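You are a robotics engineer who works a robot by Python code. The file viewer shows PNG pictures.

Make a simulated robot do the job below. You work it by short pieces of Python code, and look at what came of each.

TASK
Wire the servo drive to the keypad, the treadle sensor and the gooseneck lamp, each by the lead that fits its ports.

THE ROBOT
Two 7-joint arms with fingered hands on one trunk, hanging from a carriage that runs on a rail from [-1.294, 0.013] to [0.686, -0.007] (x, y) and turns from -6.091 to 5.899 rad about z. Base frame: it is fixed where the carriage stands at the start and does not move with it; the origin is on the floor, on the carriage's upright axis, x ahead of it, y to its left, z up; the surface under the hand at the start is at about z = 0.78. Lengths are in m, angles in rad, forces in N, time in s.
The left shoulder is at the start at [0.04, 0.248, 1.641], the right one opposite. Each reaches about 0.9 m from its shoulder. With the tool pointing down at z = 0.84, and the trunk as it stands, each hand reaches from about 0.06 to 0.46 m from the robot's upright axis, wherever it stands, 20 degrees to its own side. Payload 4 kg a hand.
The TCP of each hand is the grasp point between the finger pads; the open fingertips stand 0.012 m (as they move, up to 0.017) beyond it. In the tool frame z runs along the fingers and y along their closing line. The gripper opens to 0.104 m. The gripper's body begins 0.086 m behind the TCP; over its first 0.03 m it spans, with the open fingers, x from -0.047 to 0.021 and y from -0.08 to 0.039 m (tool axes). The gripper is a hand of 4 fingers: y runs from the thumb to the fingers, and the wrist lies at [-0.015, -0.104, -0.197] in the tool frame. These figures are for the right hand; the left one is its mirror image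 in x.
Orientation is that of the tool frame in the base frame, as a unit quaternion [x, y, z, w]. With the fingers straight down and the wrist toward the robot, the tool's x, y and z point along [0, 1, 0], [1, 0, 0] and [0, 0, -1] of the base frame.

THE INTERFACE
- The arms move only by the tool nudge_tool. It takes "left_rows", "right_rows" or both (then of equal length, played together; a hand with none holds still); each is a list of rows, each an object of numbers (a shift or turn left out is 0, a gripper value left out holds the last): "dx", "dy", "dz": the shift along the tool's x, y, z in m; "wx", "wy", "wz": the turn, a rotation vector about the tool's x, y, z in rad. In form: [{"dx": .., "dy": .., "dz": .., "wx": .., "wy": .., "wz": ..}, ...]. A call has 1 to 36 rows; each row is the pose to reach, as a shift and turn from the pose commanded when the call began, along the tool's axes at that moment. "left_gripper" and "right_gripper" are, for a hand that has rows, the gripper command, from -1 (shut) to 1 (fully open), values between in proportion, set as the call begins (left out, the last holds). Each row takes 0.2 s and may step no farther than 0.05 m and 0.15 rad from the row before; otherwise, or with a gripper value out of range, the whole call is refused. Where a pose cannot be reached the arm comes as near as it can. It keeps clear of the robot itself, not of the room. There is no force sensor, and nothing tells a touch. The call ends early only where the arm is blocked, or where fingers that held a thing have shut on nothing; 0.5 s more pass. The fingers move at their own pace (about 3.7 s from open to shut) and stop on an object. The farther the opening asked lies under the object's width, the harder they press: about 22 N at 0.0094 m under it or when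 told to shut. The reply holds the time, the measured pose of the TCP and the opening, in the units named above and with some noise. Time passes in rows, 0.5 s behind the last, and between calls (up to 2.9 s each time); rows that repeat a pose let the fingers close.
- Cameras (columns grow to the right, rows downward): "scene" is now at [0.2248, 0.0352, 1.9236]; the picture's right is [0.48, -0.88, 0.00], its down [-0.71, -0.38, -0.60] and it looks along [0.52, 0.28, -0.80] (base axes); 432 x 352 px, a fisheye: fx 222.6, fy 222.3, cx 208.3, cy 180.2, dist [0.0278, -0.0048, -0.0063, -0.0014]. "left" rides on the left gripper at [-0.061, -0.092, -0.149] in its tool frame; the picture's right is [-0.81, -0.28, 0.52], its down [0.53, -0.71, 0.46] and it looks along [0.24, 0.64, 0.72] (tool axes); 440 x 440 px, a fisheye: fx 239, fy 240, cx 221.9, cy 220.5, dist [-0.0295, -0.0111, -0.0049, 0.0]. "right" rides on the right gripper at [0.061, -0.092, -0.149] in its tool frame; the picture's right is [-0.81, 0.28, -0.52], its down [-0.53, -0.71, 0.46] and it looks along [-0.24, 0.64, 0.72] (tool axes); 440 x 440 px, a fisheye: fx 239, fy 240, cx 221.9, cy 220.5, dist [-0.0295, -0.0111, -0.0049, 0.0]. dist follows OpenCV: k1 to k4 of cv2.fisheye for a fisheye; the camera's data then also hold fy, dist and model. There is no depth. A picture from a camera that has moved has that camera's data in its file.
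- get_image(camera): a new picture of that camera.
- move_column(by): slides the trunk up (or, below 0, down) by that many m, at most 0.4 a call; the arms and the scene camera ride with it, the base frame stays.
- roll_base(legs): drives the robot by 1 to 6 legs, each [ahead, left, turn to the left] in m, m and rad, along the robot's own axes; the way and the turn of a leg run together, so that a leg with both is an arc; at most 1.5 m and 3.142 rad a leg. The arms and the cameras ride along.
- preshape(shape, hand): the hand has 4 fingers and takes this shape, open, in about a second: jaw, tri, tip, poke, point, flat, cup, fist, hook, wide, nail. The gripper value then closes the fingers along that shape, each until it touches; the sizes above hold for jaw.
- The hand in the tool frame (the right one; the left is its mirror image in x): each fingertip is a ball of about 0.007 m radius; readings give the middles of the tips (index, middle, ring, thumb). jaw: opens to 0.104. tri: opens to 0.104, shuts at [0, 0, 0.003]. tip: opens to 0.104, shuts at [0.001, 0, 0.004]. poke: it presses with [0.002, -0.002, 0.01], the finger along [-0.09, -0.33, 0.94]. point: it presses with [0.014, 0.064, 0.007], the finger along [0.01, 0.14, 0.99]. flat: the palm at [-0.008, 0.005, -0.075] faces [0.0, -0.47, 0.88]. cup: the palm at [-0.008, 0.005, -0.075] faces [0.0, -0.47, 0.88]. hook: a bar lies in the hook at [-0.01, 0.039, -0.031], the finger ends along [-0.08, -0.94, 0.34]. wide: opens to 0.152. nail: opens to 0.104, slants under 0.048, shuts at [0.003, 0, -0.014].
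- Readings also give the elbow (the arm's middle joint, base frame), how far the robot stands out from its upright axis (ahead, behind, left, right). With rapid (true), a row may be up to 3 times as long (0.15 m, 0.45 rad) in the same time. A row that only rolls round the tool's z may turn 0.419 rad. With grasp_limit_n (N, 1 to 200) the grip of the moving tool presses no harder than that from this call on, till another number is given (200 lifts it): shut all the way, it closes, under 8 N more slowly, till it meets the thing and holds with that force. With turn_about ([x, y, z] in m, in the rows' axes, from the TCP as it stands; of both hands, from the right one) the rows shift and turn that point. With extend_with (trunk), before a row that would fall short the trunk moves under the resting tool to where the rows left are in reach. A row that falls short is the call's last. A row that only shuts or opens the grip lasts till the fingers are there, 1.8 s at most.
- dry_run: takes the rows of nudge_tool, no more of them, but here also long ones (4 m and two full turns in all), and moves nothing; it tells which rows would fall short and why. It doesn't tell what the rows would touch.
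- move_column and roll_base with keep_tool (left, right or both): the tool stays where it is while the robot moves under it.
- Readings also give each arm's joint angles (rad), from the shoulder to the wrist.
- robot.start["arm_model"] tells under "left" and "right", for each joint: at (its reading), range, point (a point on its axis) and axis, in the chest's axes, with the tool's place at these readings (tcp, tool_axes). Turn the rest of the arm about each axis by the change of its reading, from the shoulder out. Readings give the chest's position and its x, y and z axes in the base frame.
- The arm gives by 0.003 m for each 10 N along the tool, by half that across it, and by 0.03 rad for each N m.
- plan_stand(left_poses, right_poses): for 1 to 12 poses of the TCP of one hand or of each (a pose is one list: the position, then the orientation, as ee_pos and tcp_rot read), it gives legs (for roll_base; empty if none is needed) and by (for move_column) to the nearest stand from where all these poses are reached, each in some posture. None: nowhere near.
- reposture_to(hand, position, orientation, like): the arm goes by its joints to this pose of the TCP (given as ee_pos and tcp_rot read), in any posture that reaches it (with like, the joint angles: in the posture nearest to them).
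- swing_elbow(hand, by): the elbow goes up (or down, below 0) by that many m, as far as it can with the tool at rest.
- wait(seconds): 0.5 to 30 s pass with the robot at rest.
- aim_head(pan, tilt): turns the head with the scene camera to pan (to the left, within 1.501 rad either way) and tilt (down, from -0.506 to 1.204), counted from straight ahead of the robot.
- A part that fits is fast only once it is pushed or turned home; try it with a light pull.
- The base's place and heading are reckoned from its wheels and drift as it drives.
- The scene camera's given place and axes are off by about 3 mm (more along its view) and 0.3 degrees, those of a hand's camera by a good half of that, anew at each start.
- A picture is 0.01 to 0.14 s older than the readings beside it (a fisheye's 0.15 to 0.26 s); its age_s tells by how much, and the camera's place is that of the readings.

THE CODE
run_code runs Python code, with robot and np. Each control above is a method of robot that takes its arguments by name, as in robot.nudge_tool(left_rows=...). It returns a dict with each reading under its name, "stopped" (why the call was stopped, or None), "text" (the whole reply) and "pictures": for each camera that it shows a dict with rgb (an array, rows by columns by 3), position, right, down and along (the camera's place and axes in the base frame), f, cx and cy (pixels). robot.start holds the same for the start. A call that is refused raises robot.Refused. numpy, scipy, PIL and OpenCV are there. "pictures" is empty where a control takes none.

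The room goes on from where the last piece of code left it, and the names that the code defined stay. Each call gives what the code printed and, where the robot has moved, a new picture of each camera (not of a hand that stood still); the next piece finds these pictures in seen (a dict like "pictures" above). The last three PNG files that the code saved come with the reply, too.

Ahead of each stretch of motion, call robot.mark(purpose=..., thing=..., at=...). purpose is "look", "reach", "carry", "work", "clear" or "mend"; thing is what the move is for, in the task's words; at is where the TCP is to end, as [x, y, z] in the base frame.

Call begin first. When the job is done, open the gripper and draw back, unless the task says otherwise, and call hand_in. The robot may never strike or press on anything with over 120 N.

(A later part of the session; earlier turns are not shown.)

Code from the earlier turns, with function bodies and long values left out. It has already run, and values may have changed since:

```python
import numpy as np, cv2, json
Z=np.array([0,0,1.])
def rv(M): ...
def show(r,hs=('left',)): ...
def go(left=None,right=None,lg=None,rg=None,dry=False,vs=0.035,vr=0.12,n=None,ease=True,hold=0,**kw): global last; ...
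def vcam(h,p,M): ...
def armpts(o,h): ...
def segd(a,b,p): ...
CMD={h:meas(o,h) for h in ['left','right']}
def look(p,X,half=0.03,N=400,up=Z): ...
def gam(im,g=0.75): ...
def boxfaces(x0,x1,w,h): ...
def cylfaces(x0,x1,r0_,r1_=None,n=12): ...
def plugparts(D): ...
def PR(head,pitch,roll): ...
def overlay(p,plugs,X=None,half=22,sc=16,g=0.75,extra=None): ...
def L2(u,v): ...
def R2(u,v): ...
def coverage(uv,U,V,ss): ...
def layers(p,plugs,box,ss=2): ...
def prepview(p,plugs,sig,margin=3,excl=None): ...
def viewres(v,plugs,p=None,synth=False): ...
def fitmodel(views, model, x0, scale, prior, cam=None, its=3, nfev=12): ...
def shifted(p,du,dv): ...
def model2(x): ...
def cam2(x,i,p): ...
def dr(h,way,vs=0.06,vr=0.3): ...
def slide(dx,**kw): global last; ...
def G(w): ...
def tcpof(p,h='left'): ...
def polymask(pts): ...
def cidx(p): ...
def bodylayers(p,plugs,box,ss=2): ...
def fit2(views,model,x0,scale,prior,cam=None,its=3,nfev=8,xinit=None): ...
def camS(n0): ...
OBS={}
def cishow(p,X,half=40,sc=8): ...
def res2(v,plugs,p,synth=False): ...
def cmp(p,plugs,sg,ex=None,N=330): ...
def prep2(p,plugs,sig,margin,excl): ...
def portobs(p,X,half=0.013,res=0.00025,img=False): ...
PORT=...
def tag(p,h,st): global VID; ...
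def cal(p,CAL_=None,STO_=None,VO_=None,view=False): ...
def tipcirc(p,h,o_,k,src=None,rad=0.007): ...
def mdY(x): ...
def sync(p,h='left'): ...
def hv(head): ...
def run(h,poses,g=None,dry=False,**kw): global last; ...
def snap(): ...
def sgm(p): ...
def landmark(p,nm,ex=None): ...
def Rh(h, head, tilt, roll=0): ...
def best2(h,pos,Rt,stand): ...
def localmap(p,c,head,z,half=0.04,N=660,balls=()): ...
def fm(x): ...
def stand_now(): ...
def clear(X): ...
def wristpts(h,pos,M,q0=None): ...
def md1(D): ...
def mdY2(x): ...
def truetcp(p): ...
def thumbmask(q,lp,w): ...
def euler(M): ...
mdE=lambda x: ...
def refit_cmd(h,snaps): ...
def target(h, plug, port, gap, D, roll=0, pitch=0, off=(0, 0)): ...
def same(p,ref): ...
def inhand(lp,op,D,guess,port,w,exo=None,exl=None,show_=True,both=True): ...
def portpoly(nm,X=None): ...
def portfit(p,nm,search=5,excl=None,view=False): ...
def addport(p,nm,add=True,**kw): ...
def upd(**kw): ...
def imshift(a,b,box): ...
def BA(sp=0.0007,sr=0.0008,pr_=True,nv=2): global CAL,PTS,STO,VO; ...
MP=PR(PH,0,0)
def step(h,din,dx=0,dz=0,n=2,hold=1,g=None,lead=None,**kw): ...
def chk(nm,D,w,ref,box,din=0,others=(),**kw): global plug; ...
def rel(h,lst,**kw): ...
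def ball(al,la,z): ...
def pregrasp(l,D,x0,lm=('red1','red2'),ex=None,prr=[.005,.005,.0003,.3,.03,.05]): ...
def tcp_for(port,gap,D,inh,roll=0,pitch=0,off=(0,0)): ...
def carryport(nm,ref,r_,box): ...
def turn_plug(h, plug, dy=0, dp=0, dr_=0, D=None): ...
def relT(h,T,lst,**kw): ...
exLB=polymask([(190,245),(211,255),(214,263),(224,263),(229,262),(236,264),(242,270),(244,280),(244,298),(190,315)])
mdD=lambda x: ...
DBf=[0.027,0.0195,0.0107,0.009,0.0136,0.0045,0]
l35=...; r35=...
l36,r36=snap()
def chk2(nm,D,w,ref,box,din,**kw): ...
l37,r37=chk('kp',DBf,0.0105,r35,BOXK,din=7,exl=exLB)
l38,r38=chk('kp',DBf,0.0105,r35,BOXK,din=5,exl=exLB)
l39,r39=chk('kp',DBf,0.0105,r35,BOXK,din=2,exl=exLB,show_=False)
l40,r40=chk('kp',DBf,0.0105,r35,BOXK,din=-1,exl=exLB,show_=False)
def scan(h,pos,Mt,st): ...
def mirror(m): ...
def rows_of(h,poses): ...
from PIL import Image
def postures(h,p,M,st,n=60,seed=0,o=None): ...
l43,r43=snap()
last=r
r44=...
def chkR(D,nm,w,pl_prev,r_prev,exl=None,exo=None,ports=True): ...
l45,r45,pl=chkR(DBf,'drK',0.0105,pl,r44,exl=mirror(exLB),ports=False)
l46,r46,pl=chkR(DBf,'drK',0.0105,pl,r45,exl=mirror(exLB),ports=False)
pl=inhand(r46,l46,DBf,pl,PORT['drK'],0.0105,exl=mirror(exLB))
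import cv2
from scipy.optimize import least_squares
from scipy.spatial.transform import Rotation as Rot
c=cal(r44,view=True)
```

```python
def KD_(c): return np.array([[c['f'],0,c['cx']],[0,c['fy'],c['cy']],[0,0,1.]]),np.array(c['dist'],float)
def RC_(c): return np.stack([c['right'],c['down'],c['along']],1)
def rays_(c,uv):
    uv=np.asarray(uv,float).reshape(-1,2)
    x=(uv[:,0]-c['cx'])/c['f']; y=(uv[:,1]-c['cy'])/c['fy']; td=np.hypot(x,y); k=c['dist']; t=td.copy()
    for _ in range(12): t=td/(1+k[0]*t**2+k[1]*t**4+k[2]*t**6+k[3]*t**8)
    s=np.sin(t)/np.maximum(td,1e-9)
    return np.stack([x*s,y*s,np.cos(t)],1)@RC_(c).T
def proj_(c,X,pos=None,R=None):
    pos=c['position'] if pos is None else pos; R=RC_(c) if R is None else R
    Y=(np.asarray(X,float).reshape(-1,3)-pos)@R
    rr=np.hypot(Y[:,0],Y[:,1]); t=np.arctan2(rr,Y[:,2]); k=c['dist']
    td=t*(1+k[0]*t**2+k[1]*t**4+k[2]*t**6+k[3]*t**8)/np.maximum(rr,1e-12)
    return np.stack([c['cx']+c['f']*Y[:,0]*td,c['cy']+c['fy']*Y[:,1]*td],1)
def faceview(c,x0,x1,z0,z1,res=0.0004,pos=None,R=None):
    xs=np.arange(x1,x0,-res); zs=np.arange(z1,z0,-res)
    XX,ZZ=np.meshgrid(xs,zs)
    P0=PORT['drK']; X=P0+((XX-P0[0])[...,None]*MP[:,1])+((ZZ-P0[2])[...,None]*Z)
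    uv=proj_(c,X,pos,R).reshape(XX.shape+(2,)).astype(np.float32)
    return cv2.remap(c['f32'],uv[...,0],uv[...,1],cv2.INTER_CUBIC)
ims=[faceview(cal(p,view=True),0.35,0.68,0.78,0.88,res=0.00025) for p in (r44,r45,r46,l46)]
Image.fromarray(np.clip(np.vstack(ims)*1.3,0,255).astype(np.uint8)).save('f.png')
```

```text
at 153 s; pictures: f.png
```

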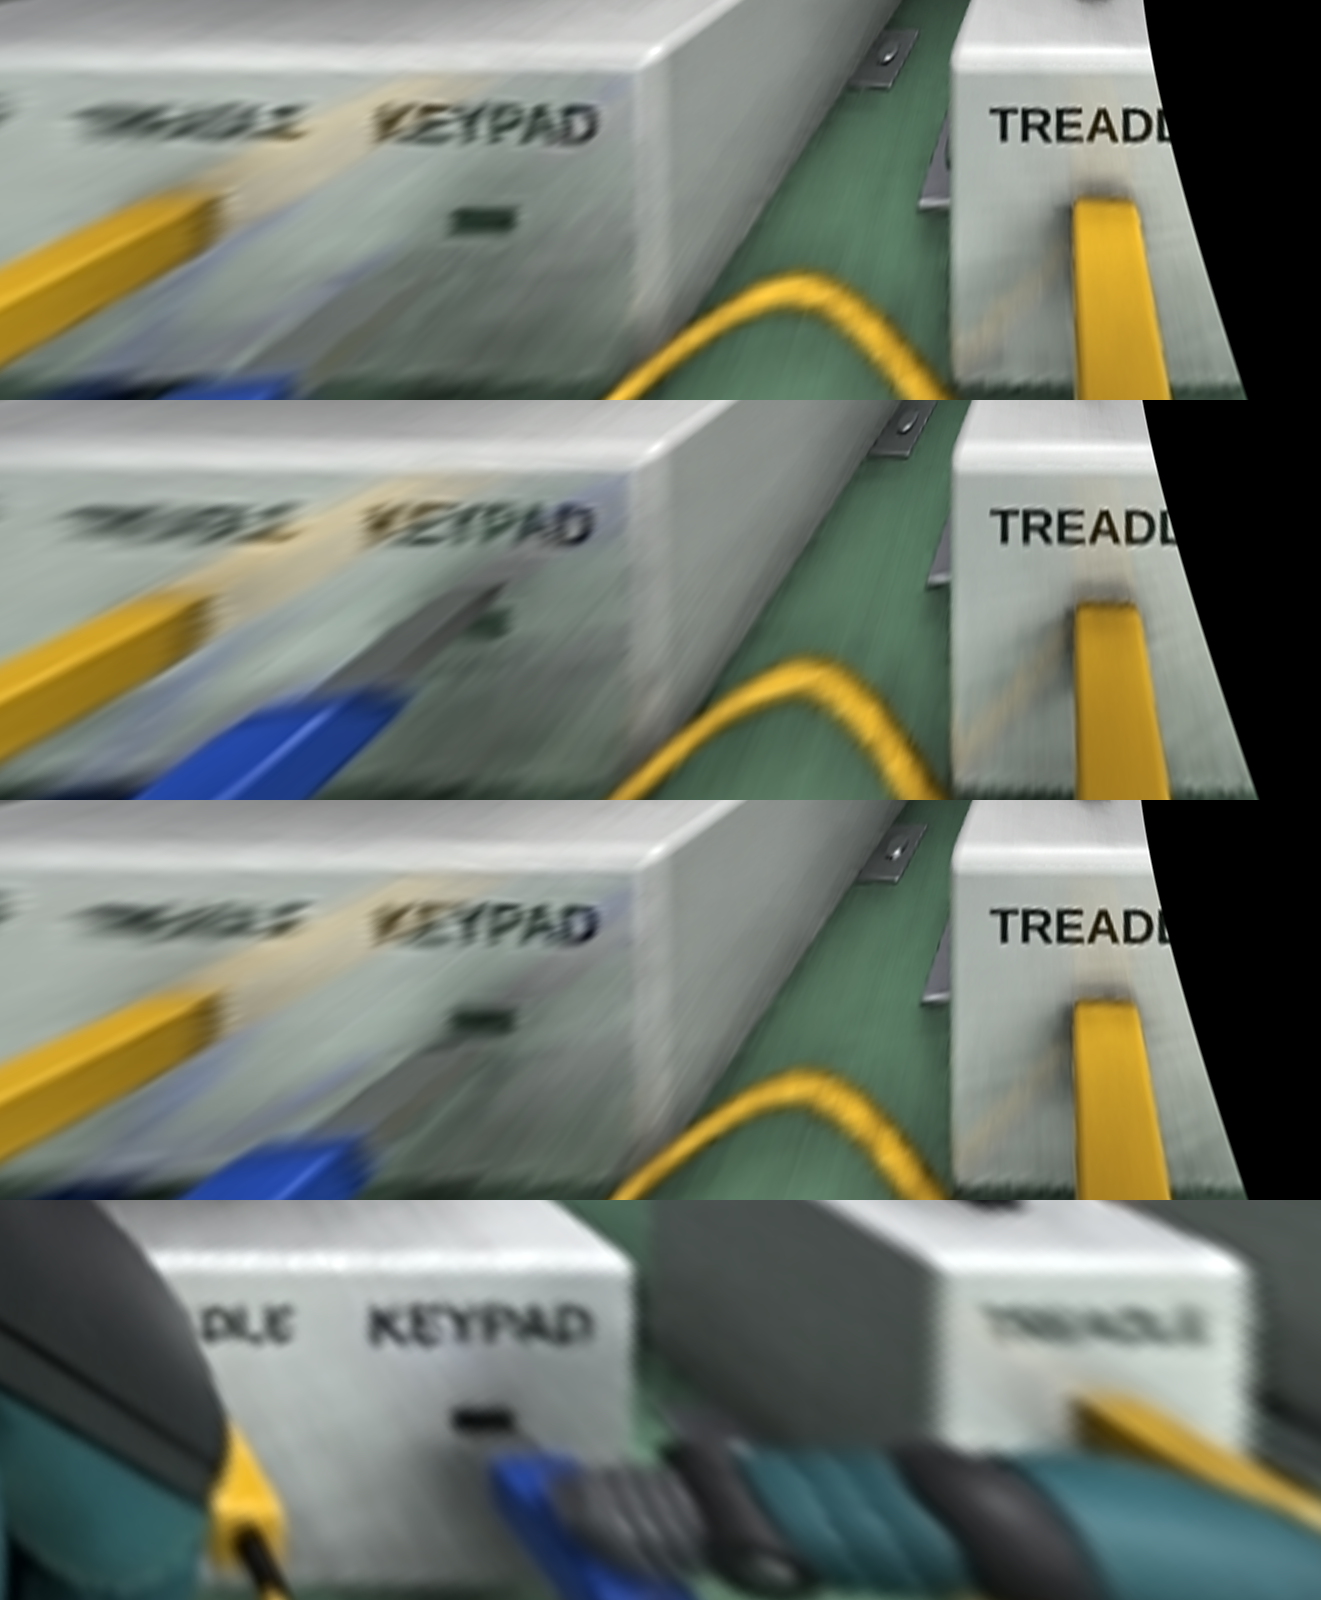

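```python
from scipy.ndimage import gaussian_filter, map_coordinates
def facepts(x0,x1,z0,z1,st_=0.0006):
    XX,ZZ=np.meshgrid(np.arange(x0,x1,st_),np.arange(z0,z1,st_)); P0=PORT['drK']
    return (P0+((XX-P0[0])[...,None]*MP[:,1])+((ZZ-P0[2])[...,None]*Z)).reshape(-1,3)
def flatpts(x0,x1,y0,y1,z,st_=0.0008):
    XX,YY=np.meshgrid(np.arange(x0,x1,st_),np.arange(y0,y1,st_)); return np.stack([XX.ravel(),YY.ravel(),np.full(XX.size,z)],1)
def pixpts(c,u0,u1,v0,v1,z):
    U,V=np.meshgrid(np.arange(u0,u1),np.arange(v0,v1)); D_=rays_(c,np.stack([U.ravel(),V.ravel()],1))
    return c['position']+D_*((z-c['position'][2])/D_[:,2])[:,None]
def bandp(c,s=0.8):
    g=np.log(c['f32']@np.array([0.299,0.587,0.114])+15); return gaussian_filter(g,s)-gaussian_filter(g,5)
def register(refc,newc,patches,srot=0.0015,verbose=True):
    """returns newc with its pose corrected so that it agrees with refc on the 3D patches"""
    R0=RC_(newc); x=np.zeros(6)
    for s in (2.0,0.8):
        A=bandp(refc,s); B=bandp(newc,s)
        ref=[]
        for X in patches:
            a=map_coordinates(A,proj_(refc,X)[:,::-1].T,order=1); a=a-a.mean(); ref.append(a/np.linalg.norm(a))
        def f_(x):
            R=Rot.from_rotvec(x[3:]*1e-3).as_matrix()@R0; pos=newc['position']+x[:3]*1e-3; out=[]
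            for X,a in zip(patches,ref):
                b=map_coordinates(B,proj_(newc,X,pos,R)[:,::-1].T,order=1); b=b-b.mean(); out.append((b/np.linalg.norm(b)-a)*25)
            return np.concatenate(out+[x[3:]*1e-3/srot,x[:3]/3])
        x=least_squares(f_,x+1e-3,diff_step=None,jac='3-point',x_scale=1.0).x
    rr=f_(x); i=0; q=[]
    for X in patches: q.append(round(float(np.linalg.norm(rr[i:i+len(X)])/25),2)); i+=len(X)
    if verbose: print('reg',x.round(2),q)
    R=Rot.from_rotvec(x[3:]*1e-3).as_matrix()@R0; o=dict(newc); o['position']=newc['position']+x[:3]*1e-3; o['right'],o['down'],o['along']=R.T
    return o
c46=cal(r46,view=True)
PATK=[facepts(0.392,0.435,0.840,0.857),facepts(0.527,0.59,0.840,0.857),facepts(0.436,0.448,0.835,0.868),pixpts(c46,124,152,146,170,0.781),facepts(0.508,0.53,0.85,0.868)]
nose46=pl[0]+pl[1][:,0]*(0.0135+0.009)
nc=RC_(c46).T@(nose46-c46['position'])
for p in (r43,r44,r45,r46):
    cc=register(c46,cal(p,view=True),PATK)
    n_=cc['position']+RC_(cc)@nc
    print('nose if rigid',(MP.T@(n_-PORT['drK'])*1000).round(2),' minus cmd shift',(MP.T@(n_-nose46-(p['cmd'][0]+p['cmd'][1]@r46['cmd'][1].T@(nose46-r46['cmd'][0])-nose46))*1000).round(2))
```

```text
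reg [ 0.85 -0.82 -0.9   4.   -1.31 -0.41] [0.14, 0.26, 0.35, 0.5, 0.32]
nose if rigid [-25.99  -3.84   7.77]  minus cmd shift [-0.02  0.65  0.32]
reg [-0.26 -0.31  0.14  4.77 -1.29 -0.68] [0.09, 0.27, 0.35, 0.72, 0.28]
nose if rigid [-7.76  0.5  -0.2 ]  minus cmd shift [-0.34  0.66 -0.28]
reg [ 0.54 -0.66 -0.55  2.71  2.7  -1.13] [0.13, 0.27, 0.35, 0.65, 0.31]
nose if rigid [ 1.74 -0.62  0.45]  minus cmd shift [-1.85  0.14  0.67]
reg [-0.  0. -0. -0. -0.  0.] [0.0, 0.0, 0.0, 0.0, 0.0]
nose if rigid [-3.41 -0.06 -2.72]  minus cmd shift [0. 0. 0.]
at 153 s; pictures: none, as the robot has not moved
```

```python
def zoomv(c,X,half=0.02,n=640,up=None):
    a=X-c['position']; dist=np.linalg.norm(a); a/=dist
    e1=-MP[:,0]-a*(-MP[:,0]@a); e1/=np.linalg.norm(e1); e2=np.cross(a,e1)
    s=np.linspace(-half,half,n); U,V=np.meshgrid(s,s)
    P=X+U[...,None]*e1+V[...,None]*e2
    uv=proj_(c,P).reshape(n,n,2).astype(np.float32)
    im=cv2.remap(c['f32'],uv[...,0],uv[...,1],cv2.INTER_CUBIC)
    def to(Q):
        Q=np.asarray(Q).reshape(-1,3)-c['position']; Q=Q*(dist/(Q@a))[:,None]
        return np.stack([(Q@e1+half)/(2*half)*(n-1),(Q@e2+half)/(2*half)*(n-1)],1)
    return im,to
def stretch(im,lo,hi): return np.ascontiguousarray(np.clip((im-lo)/(hi-lo)*255,0,255).astype(np.uint8))
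def dots(im,to,P,col):
    for u in to(P): cv2.circle(im,(int(round(u[0])),int(round(u[1]))),2,col,-1)
def nosec(pl,D,ds):
    return [pl[0]+pl[1]@np.array([D[0]/2+s,a*D[4]/2,b*D[5]/2]) for s in ds for a in(-1,1) for b in(-1,1)]
def bodyc(pl,D): return [pl[0]+pl[1]@np.array([s*D[0]/2,a*D[1]/2,b*D[2]/2]) for s in (-1,-0.5,0,0.5,1) for a in(-1,1) for b in(-1,1)]
out=[]
for p,lo,hi in ((r46,55,140),(l46,40,170)):
    c=cal(p,view=True); im,to=zoomv(c,PORT['drK']-MP[:,0]*0.014,0.024)
    a=stretch(im,lo,hi); b=a.copy()
    dots(b,to,nosec(pl,DBf,[0,0.003,0.006,0.009]),(255,0,255)); dots(b,to,bodyc(pl,DBf),(255,255,0))
    dots(b,to,[PORT['drK']+MP@np.array([0,s*0.0068,t*0.00225]) for s in(-1,1) for t in(-1,1)],(0,255,255))
    out.append(np.vstack([a,b]))
Image.fromarray(np.hstack(out)).save('z.png')
cr=lambda p: cv2.resize(p['f32'][240:290,170:240],None,fx=10,fy=10,interpolation=cv2.INTER_CUBIC)
Image.fromarray(np.vstack([np.hstack([stretch(cr(r43),30,150),stretch(cr(r44),30,150)]),np.hstack([stretch(cr(r46),30,150),stretch(cr(r46)-cr(r44),-40,40)])])).save('y.png')
```

```text
at 153 s; pictures: z.png, y.png
```

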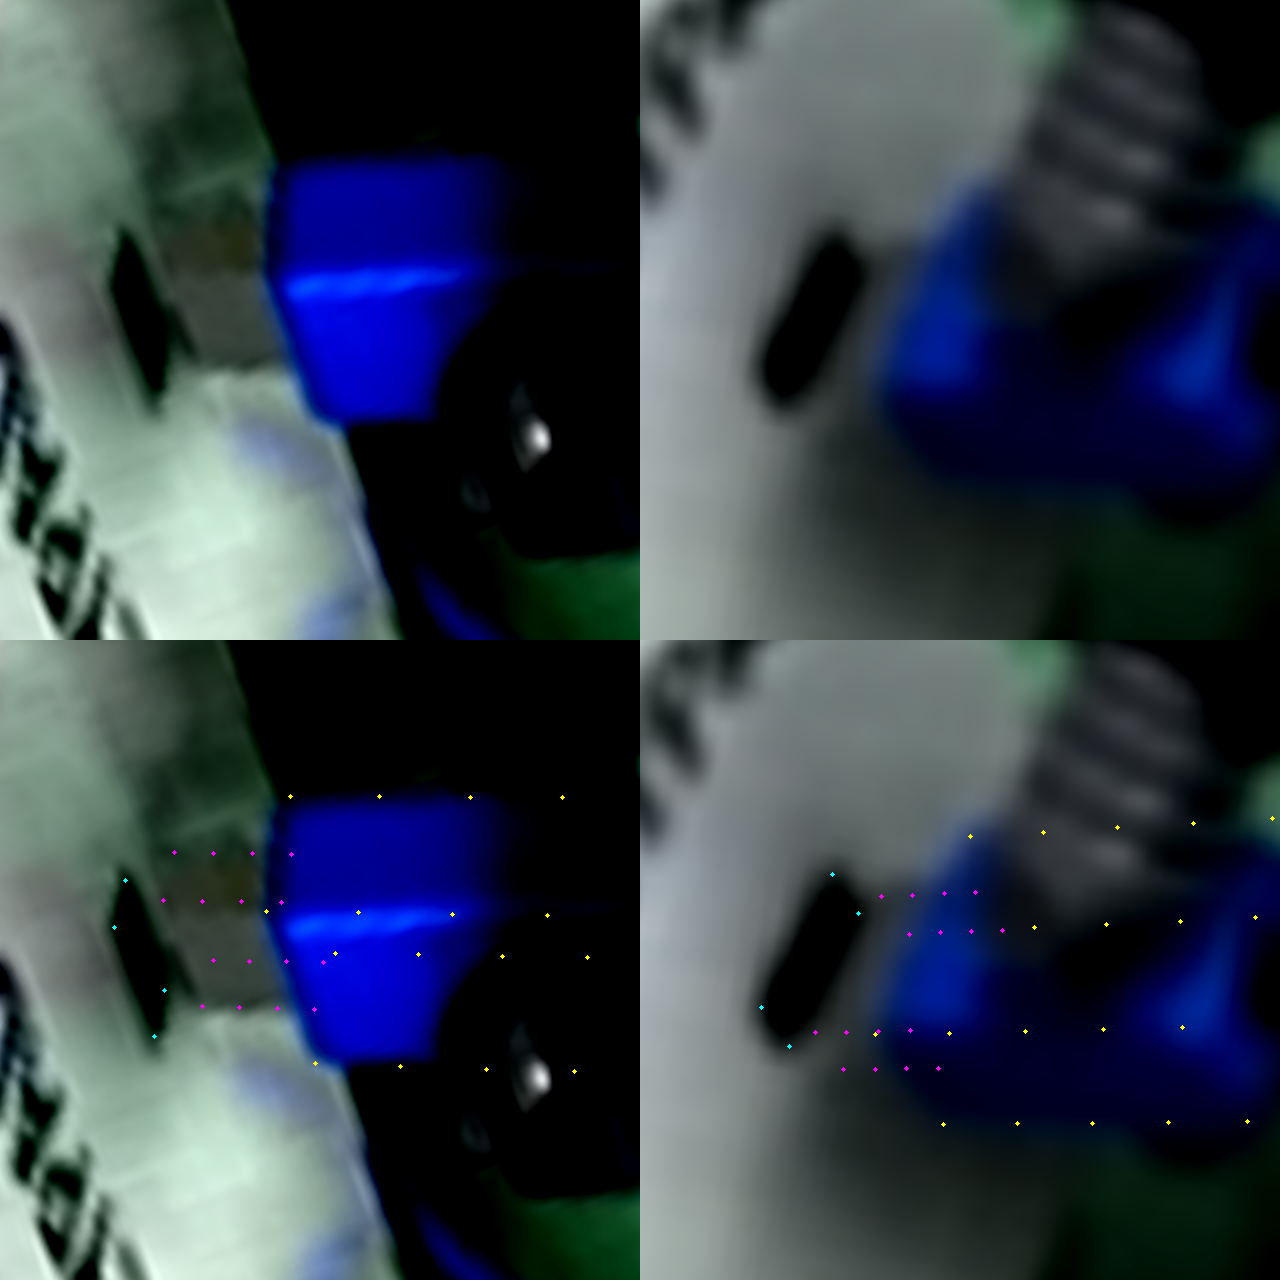

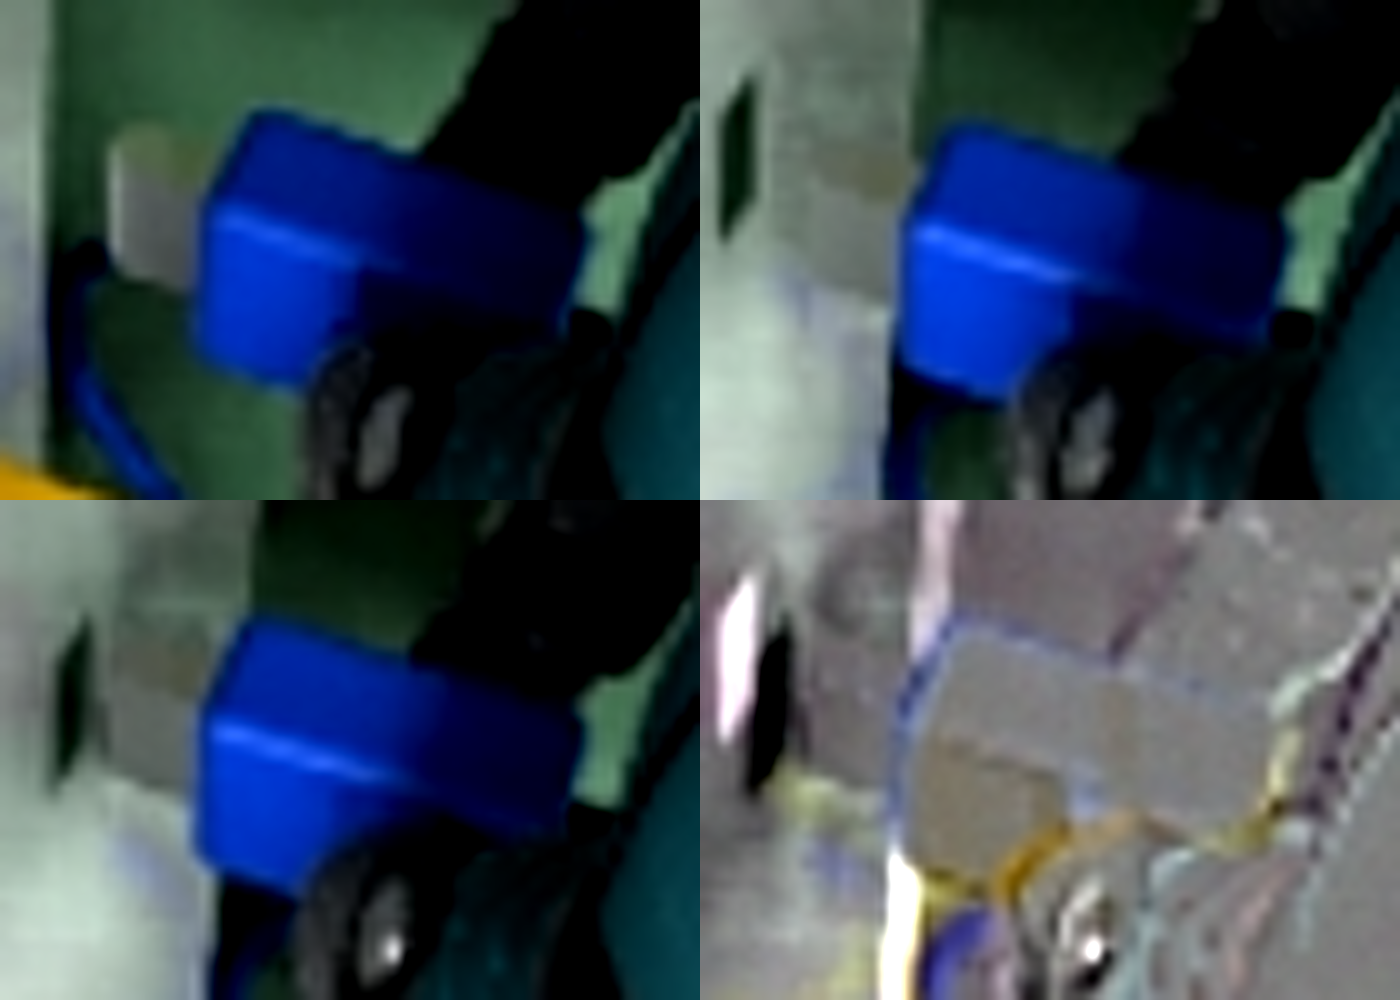

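```python
robot.mark(purpose='work',thing='press the keypad lead plug into the servo drive',at=[0.556,-0.241,0.825])
r=rel('right',[(1,0.1,2.1),(2.3,0.1,2.1),(3.6,0.1,2.1),(4.8,0.1,2.1),(4.8,0.1,2.1)])
l47,r47=snap()
PATKL=[facepts(0.527,0.59,0.842,0.857),facepts(0.516,0.53,0.84,0.868),facepts(0.605,0.625,0.842,0.857)]
cl46=cal(l46,view=True)
def zoom2(cr_,cl_,nm,D,lo=(45,150,30,170),half=0.024):
    out=[]
    for c,a_,b_ in ((cr_,lo[0],lo[1]),(cl_,lo[2],lo[3])):
        im,to=zoomv(c,PORT[nm]-MP[:,0]*0.012,half,n=720); b=stretch(im,a_,b_)
        ideal=(PORT[nm]-MP[:,0]*D[0]/2,MP)
        dots(b,to,bodyc(ideal,D),(255,255,0))
        dots(b,to,[PORT[nm]+MP@np.array([-k,s*D[4]/2,t*D[5]/2]) for s in(-1,1) for t in(-1,1) for k in (0,0.004,0.008)],(0,255,255))
        out.append(b)
    Image.fromarray(np.hstack(out)).save('z.png')
def withpose(p,c):
    o=dict(p)
    for k in('position','right','down','along'): o[k]=c[k]
    return o
c47=register(c46,cal(r47,view=True),PATK)
print('nose if rigid',(MP.T@(c47['position']+RC_(c47)@nc-PORT['drK'])*1000+[0,0,0.5]).round(2))
zoom2(c47,withpose(l47,cl46),'drK',DBf)
```

```text
t 153.6 stopped None chest [0.6807, -0.0074, 1.4705] base [0.686, -0.0064, -0.985]
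right [ 0.5562 -0.2319  0.8235] err [-1.5  0.3 -2.6] mm [ 0.01  0.01 -0.25] deg; open 0.0071 q [-0.579, 0.796, -1.002, 1.527, -1.689, -0.66, -1.101] elbow [0.2513, -0.1927, 1.2574]
   tips [[0.0019, 0.0104, 0.0037], [-0.0094, -0.0019, -0.0589], [-0.0248, -0.0033, -0.0657], [0.0009, -0.0115, 0.0028]]
   chest [[0.5543, -0.8323, -0.0001], [0.8323, 0.5543, 0.0001], [0.0, -0.0001, 1.0]]
snap 43 tcp [ 0.7334 -0.1388  0.856 ] -cmd [ 0.48  0.22 -1.31] [ 0.01 -0.02  0.02]
reg [-0.77  1.36 -0.62  2.86  1.11  0.34] [0.12, 0.26, 0.23, 0.64, 0.32]
nose if rigid [-0.21  0.04 -0.07]
at 154 s; pictures: scene, right, z.png
```

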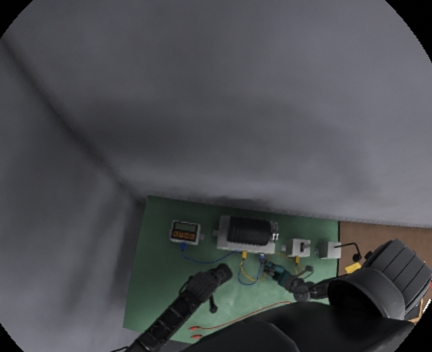

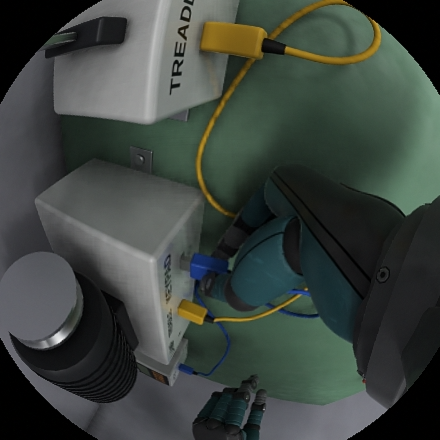

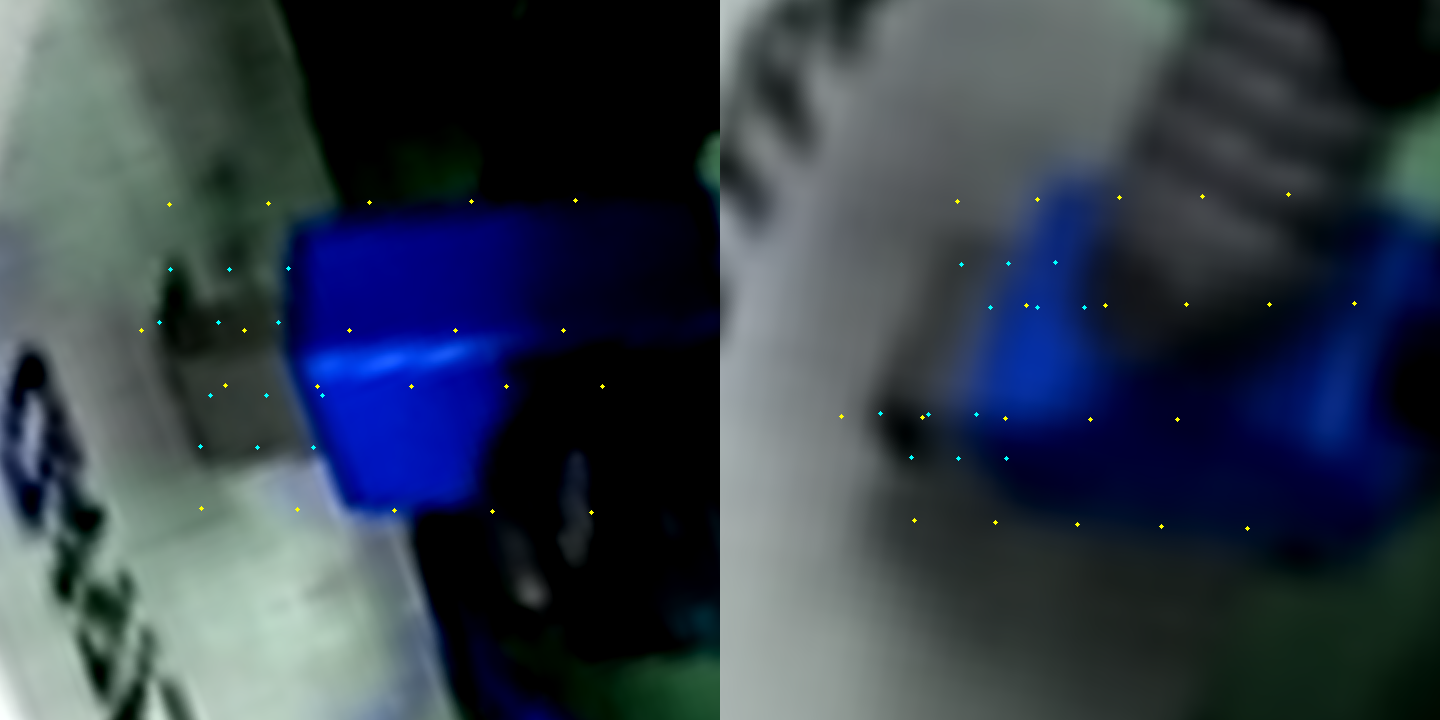

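```python
Image.fromarray(np.vstack([np.hstack([stretch(cr(r46),30,150),stretch(cr(r47),30,150)]),np.hstack([stretch(cr(r45),30,150),stretch(cr(r47)-cr(r46),-40,40)])])).save('y.png')
T0=tcpof(r46,'right'); T1=tcpof(r47,'right'); ih=(T0[1].T@(pl[0]-T0[0]),T0[1].T@pl[1])
pl46=pl
pl47=inhand(r47,l47,DBf,(T1[0]+T1[1]@ih[0],T1[1]@ih[1]),PORT['drK'],0.0105,exl=mirror(exLB))
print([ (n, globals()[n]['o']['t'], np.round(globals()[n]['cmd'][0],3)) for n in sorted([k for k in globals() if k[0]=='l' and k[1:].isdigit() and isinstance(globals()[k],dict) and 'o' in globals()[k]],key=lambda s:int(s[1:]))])
```

```text
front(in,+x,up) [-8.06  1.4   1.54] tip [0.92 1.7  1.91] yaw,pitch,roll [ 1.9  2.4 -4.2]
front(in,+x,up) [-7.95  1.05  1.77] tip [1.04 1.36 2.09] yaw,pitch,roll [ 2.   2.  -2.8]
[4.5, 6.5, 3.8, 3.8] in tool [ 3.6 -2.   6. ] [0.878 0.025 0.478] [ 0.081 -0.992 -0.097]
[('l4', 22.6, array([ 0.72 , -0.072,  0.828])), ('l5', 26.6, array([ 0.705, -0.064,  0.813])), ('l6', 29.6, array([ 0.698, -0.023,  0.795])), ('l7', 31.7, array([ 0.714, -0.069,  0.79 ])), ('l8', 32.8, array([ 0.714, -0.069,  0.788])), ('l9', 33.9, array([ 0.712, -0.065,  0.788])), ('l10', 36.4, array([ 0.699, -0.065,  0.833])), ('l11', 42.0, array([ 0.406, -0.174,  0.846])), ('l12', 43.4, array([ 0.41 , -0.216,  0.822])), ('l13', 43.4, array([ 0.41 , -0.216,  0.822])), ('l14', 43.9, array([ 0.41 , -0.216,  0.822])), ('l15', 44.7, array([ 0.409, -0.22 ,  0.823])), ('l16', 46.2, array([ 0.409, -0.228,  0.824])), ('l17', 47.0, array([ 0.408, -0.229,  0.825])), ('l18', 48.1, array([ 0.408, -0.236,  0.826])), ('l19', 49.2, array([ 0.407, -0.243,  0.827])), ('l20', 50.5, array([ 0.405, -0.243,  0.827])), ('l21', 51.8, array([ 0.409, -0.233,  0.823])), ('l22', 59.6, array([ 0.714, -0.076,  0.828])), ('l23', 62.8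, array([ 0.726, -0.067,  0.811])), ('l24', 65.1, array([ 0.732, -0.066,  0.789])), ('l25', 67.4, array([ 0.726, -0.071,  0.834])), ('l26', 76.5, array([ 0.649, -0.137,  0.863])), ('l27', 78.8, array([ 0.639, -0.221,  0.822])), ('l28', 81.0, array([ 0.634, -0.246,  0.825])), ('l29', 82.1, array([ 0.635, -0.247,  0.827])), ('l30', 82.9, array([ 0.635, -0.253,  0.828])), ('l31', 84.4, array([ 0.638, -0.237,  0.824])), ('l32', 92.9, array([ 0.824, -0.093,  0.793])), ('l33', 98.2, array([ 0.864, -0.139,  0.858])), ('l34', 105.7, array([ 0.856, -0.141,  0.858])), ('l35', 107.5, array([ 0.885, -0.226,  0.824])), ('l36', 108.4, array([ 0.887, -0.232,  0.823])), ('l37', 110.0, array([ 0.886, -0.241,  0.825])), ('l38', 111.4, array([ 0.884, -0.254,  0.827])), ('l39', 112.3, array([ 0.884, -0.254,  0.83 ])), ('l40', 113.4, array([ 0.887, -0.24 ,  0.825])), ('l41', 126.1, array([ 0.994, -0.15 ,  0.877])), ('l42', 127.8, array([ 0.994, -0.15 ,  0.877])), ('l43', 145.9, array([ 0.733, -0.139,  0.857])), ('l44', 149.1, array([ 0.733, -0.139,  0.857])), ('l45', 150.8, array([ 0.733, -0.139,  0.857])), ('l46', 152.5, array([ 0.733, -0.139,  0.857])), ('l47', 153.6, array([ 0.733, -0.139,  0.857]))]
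at 154 s; pictures: y.png, a.png
```

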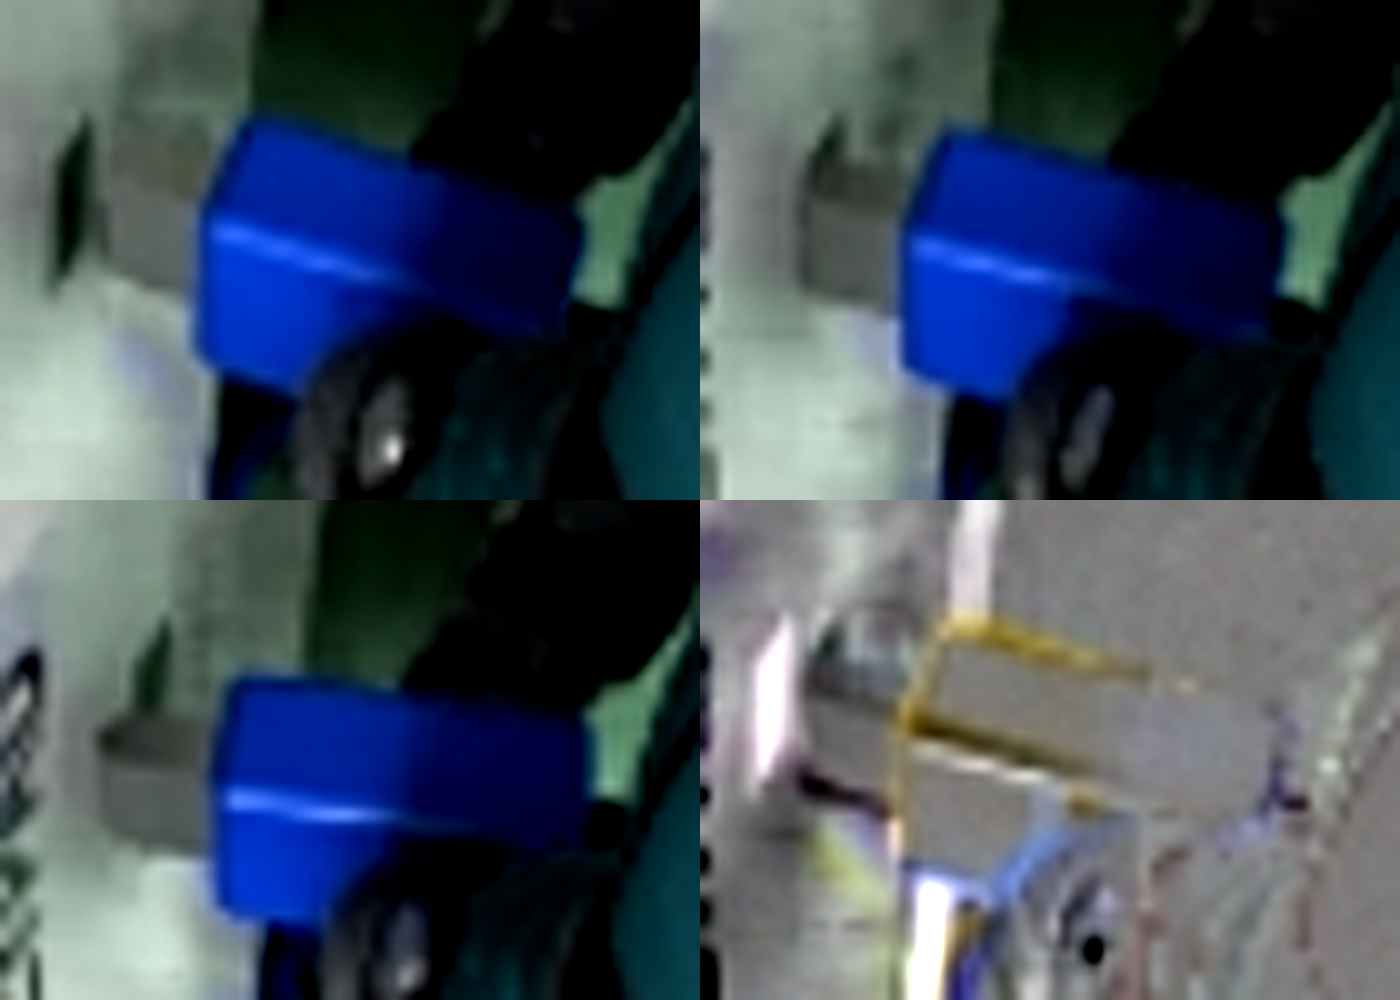

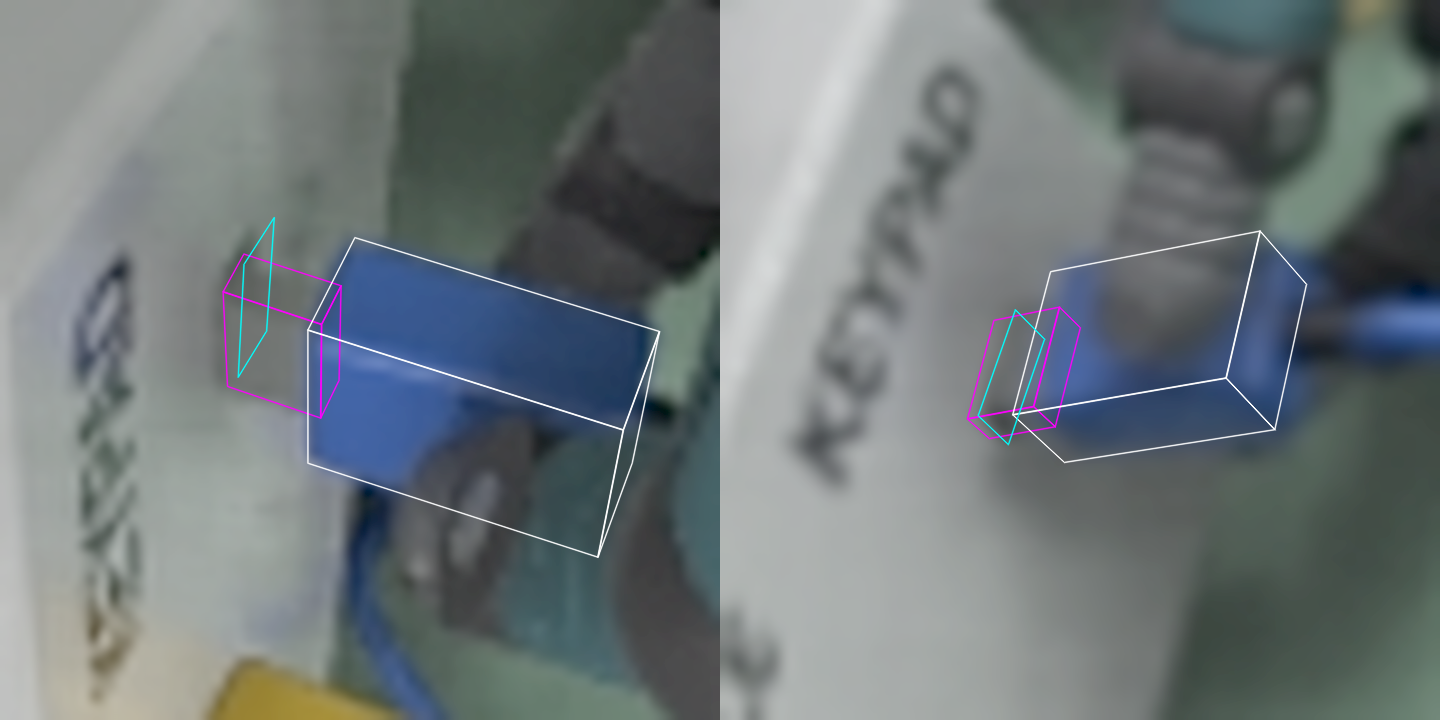

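```python
def portview(c,nm,hw=0.016,hh=0.008,res=0.00008):
    xs=np.arange(hw,-hw,-res); zs=np.arange(hh,-hh,-res); XX,ZZ=np.meshgrid(xs,zs)
    X=PORT[nm]+XX[...,None]*MP[:,1]+ZZ[...,None]*Z
    uv=proj_(c,X).reshape(XX.shape+(2,)).astype(np.float32)
    im=cv2.remap(c['f32'],uv[...,0],uv[...,1],cv2.INTER_CUBIC)
    return stretch(im,np.percentile(im,1),np.percentile(im,99))
print({k:len(v) for k,v in OBS.items()}, type(OBS['drK'][0]), [type(x) for x in OBS['drK'][0]])
rows=[]
for nm in('drK','kp'):
    ims=[]
    for ob in OBS[nm]:
        p=[x for x in ob if isinstance(x,dict)][0]
        c=cal(p,view=True); v=PORT[nm]-c['position']; dist=np.linalg.norm(v)
        ims.append((abs(v@MP[:,0])/dist**3*(1.5 if p['h']=='right' else 1),portview(c,nm),p['h'],round(dist,3)))
    ims.sort(key=lambda t:-t[0]); print(nm,[(round(t[0],1),t[2],t[3]) for t in ims])
    ims=[t[1] for t in ims][:8]
    while len(ims)<8: ims.append(ims[0]*0)
    rows+= [np.hstack(ims[:4]),np.hstack(ims[4:])]
Image.fromarray(np.vstack(rows)).save('p.png')
out=[]
for l_,r_ in ((l35,r35),(l36,r36),(l37,r37)):
    zoom2(cal(r_,view=True),cal(l_,view=True),'kp',DBf,lo=(20,150,20,150)); out.append(np.array(Image.open('z.png'))[120:600])
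Image.fromarray(np.vstack(out)).save('z.png')
```

```text
{'blue1': 11, 'blue2': 11, 'red1': 18, 'red2': 21, 'kp': 16, 'drL': 11, 'drT': 12, 'trd': 14, 'lamp': 4, 'drK': 20} <class 'tuple'> [<class 'dict'>, <class 'numpy.ndarray'>]
drK [(np.float64(32.9), 'left', np.float64(0.115)), (np.float64(31.0), 'left', np.float64(0.113)), (np.float64(29.3), 'left', np.float64(0.109)), (np.float64(27.7), 'left', np.float64(0.111)), (np.float64(25.4), 'left', np.float64(0.109)), (np.float64(24.2), 'left', np.float64(0.109)), (np.float64(23.1), 'left', np.float64(0.108)), (np.float64(20.4), 'left', np.float64(0.11)), (np.float64(20.3), 'left', np.float64(0.166)), (np.float64(12.0), 'right', np.float64(0.192)), (np.float64(11.5), 'right', np.float64(0.19)), (np.float64(11.1), 'right', np.float64(0.206)), (np.float64(6.0), 'right', np.float64(0.377)), (np.float64(5.5), 'left', np.float64(0.331)), (np.float64(5.5), 'left', np.float64(0.331)), (np.float64(5.4), 'left', np.float64(0.333)), (np.float64(5.4), 'right', np.float64(0.448)), (np.float64(5.2), 'left', np.float64(0.311)), (np.float64(4.1), 'right', np.float64(0.414)), (np.float64(1.3), 'left', np.float64(0.529))]
kp [(np.float64(9.4), 'left', np.float64(0.255)), (np.float64(6.9), 'right', np.float64(0.359)), (np.float64(6.9), 'right', np.float64(0.36)), (np.float64(6.9), 'right', np.float64(0.361)), (np.float64(6.8), 'right', np.float64(0.362)), (np.float64(6.8), 'right', np.float64(0.36)), (np.float64(6.8), 'right', np.float64(0.36)), (np.float64(6.6), 'left', np.float64(0.193)), (np.float64(6.4), 'left', np.float64(0.289)), (np.float64(5.8), 'left', np.float64(0.192)), (np.float64(5.1), 'right', np.float64(0.396)), (np.float64(2.1), 'right', np.float64(0.534)), (np.float64(1.9), 'right', np.float64(0.537)), (np.float64(1.7), 'right',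 np.float64(0.569)), (np.float64(1.5), 'right', np.float64(0.588)), (np.float64(0.8), 'left', np.float64(0.763))]
at 154 s; pictures: p.png, z.png
```

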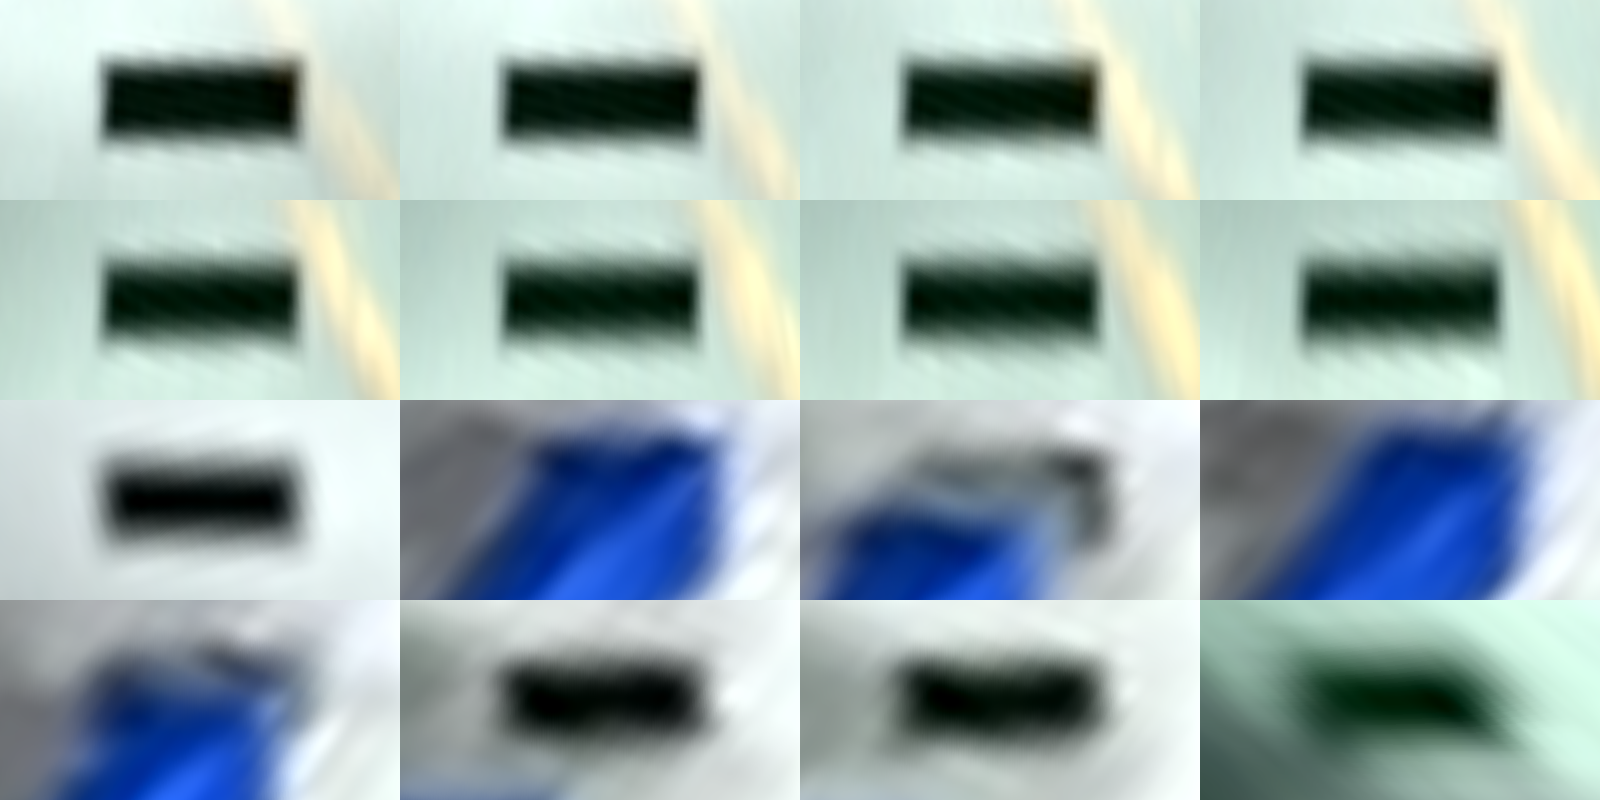

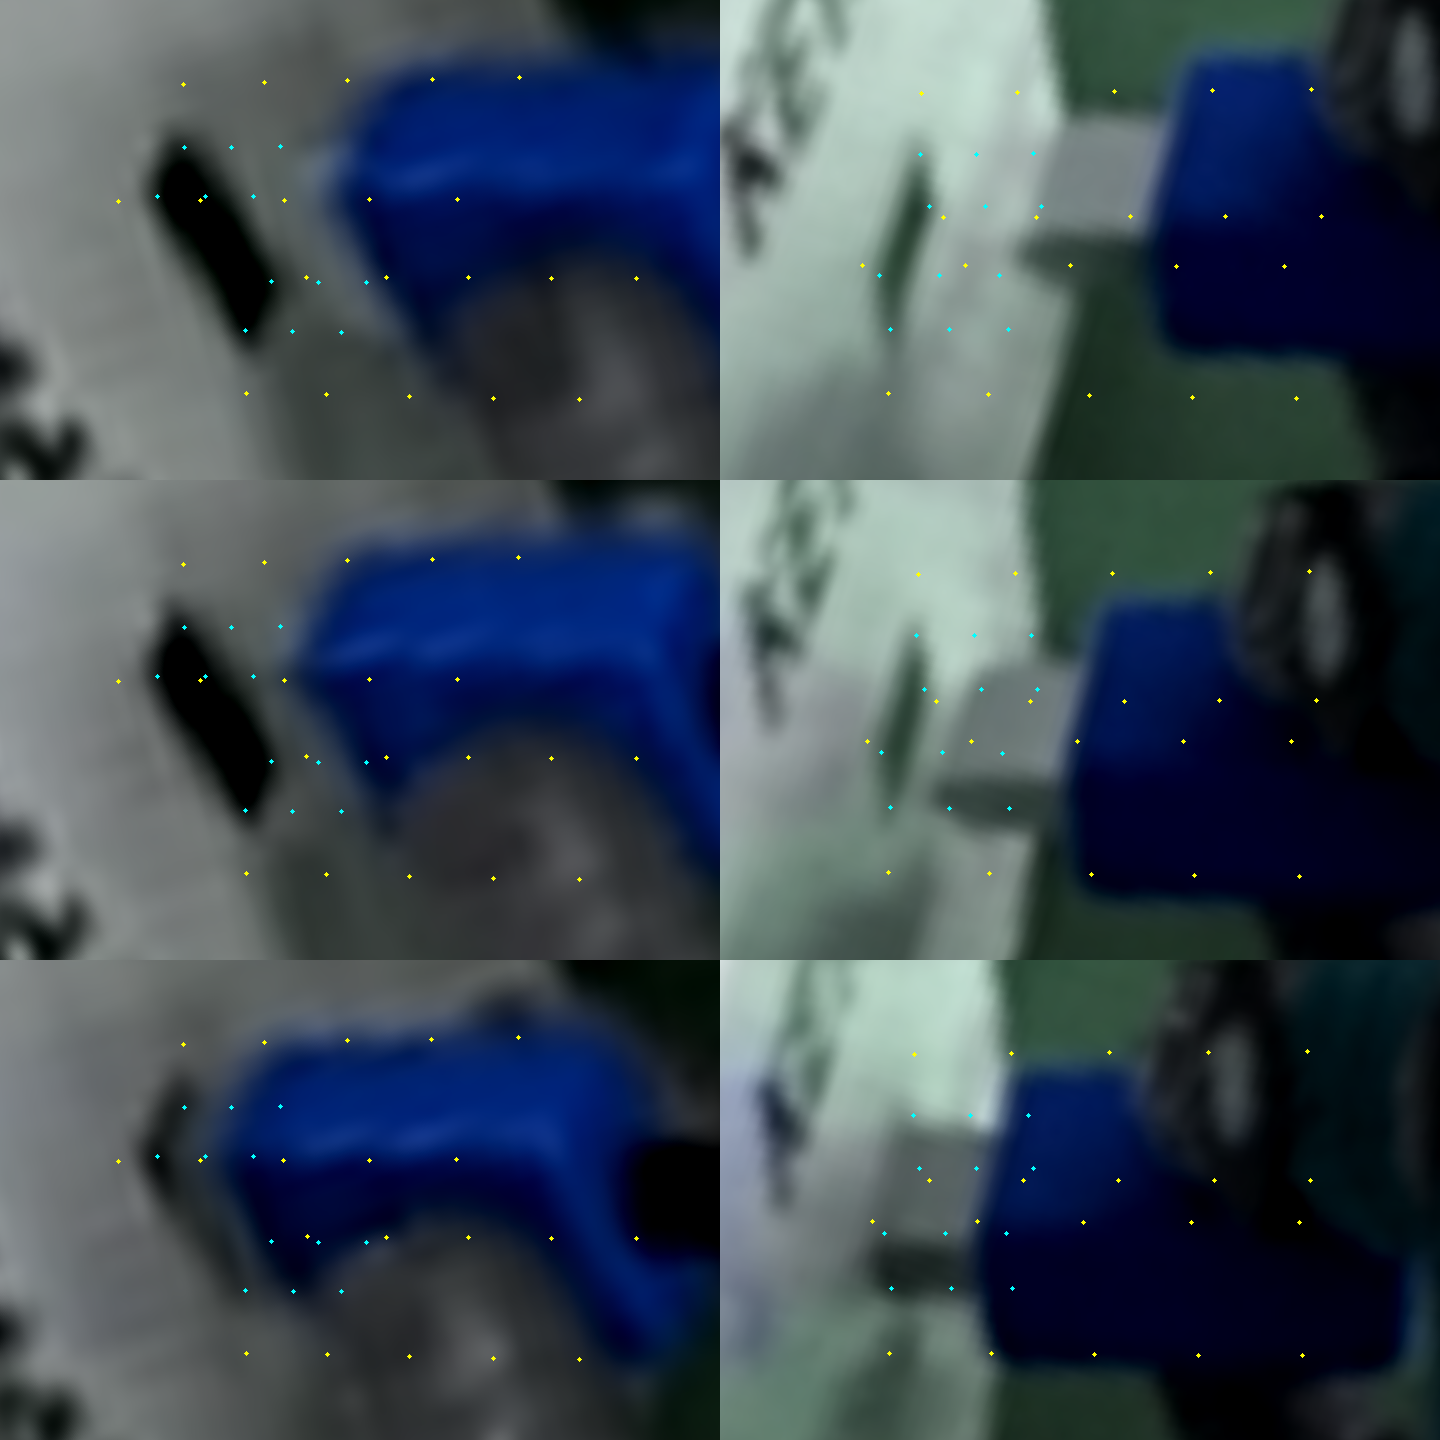

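```python
Tn=turn_plug('right',pl47,dy=0,dp=-1.0,dr_=2.0,D=DBf)
print(Tn[0]-CMD['right'][0], np.degrees(MP.T@rv(Tn[1]@CMD['right'][1].T)))
out=[]
for l_,r_ in ((l38,r38),(l39,r39),(l40,r40)):
    zoom2(cal(r_,view=True),cal(l_,view=True),'kp',DBf,lo=(10,120,10,120)); out.append(np.array(Image.open('z.png'))[120:600])
Image.fromarray(np.vstack(out)).save('z.png')
```

```text
[0.     0.     0.0004] [ 1.9999  0.9999 -0.0175]
at 154 s; pictures: z.png
```

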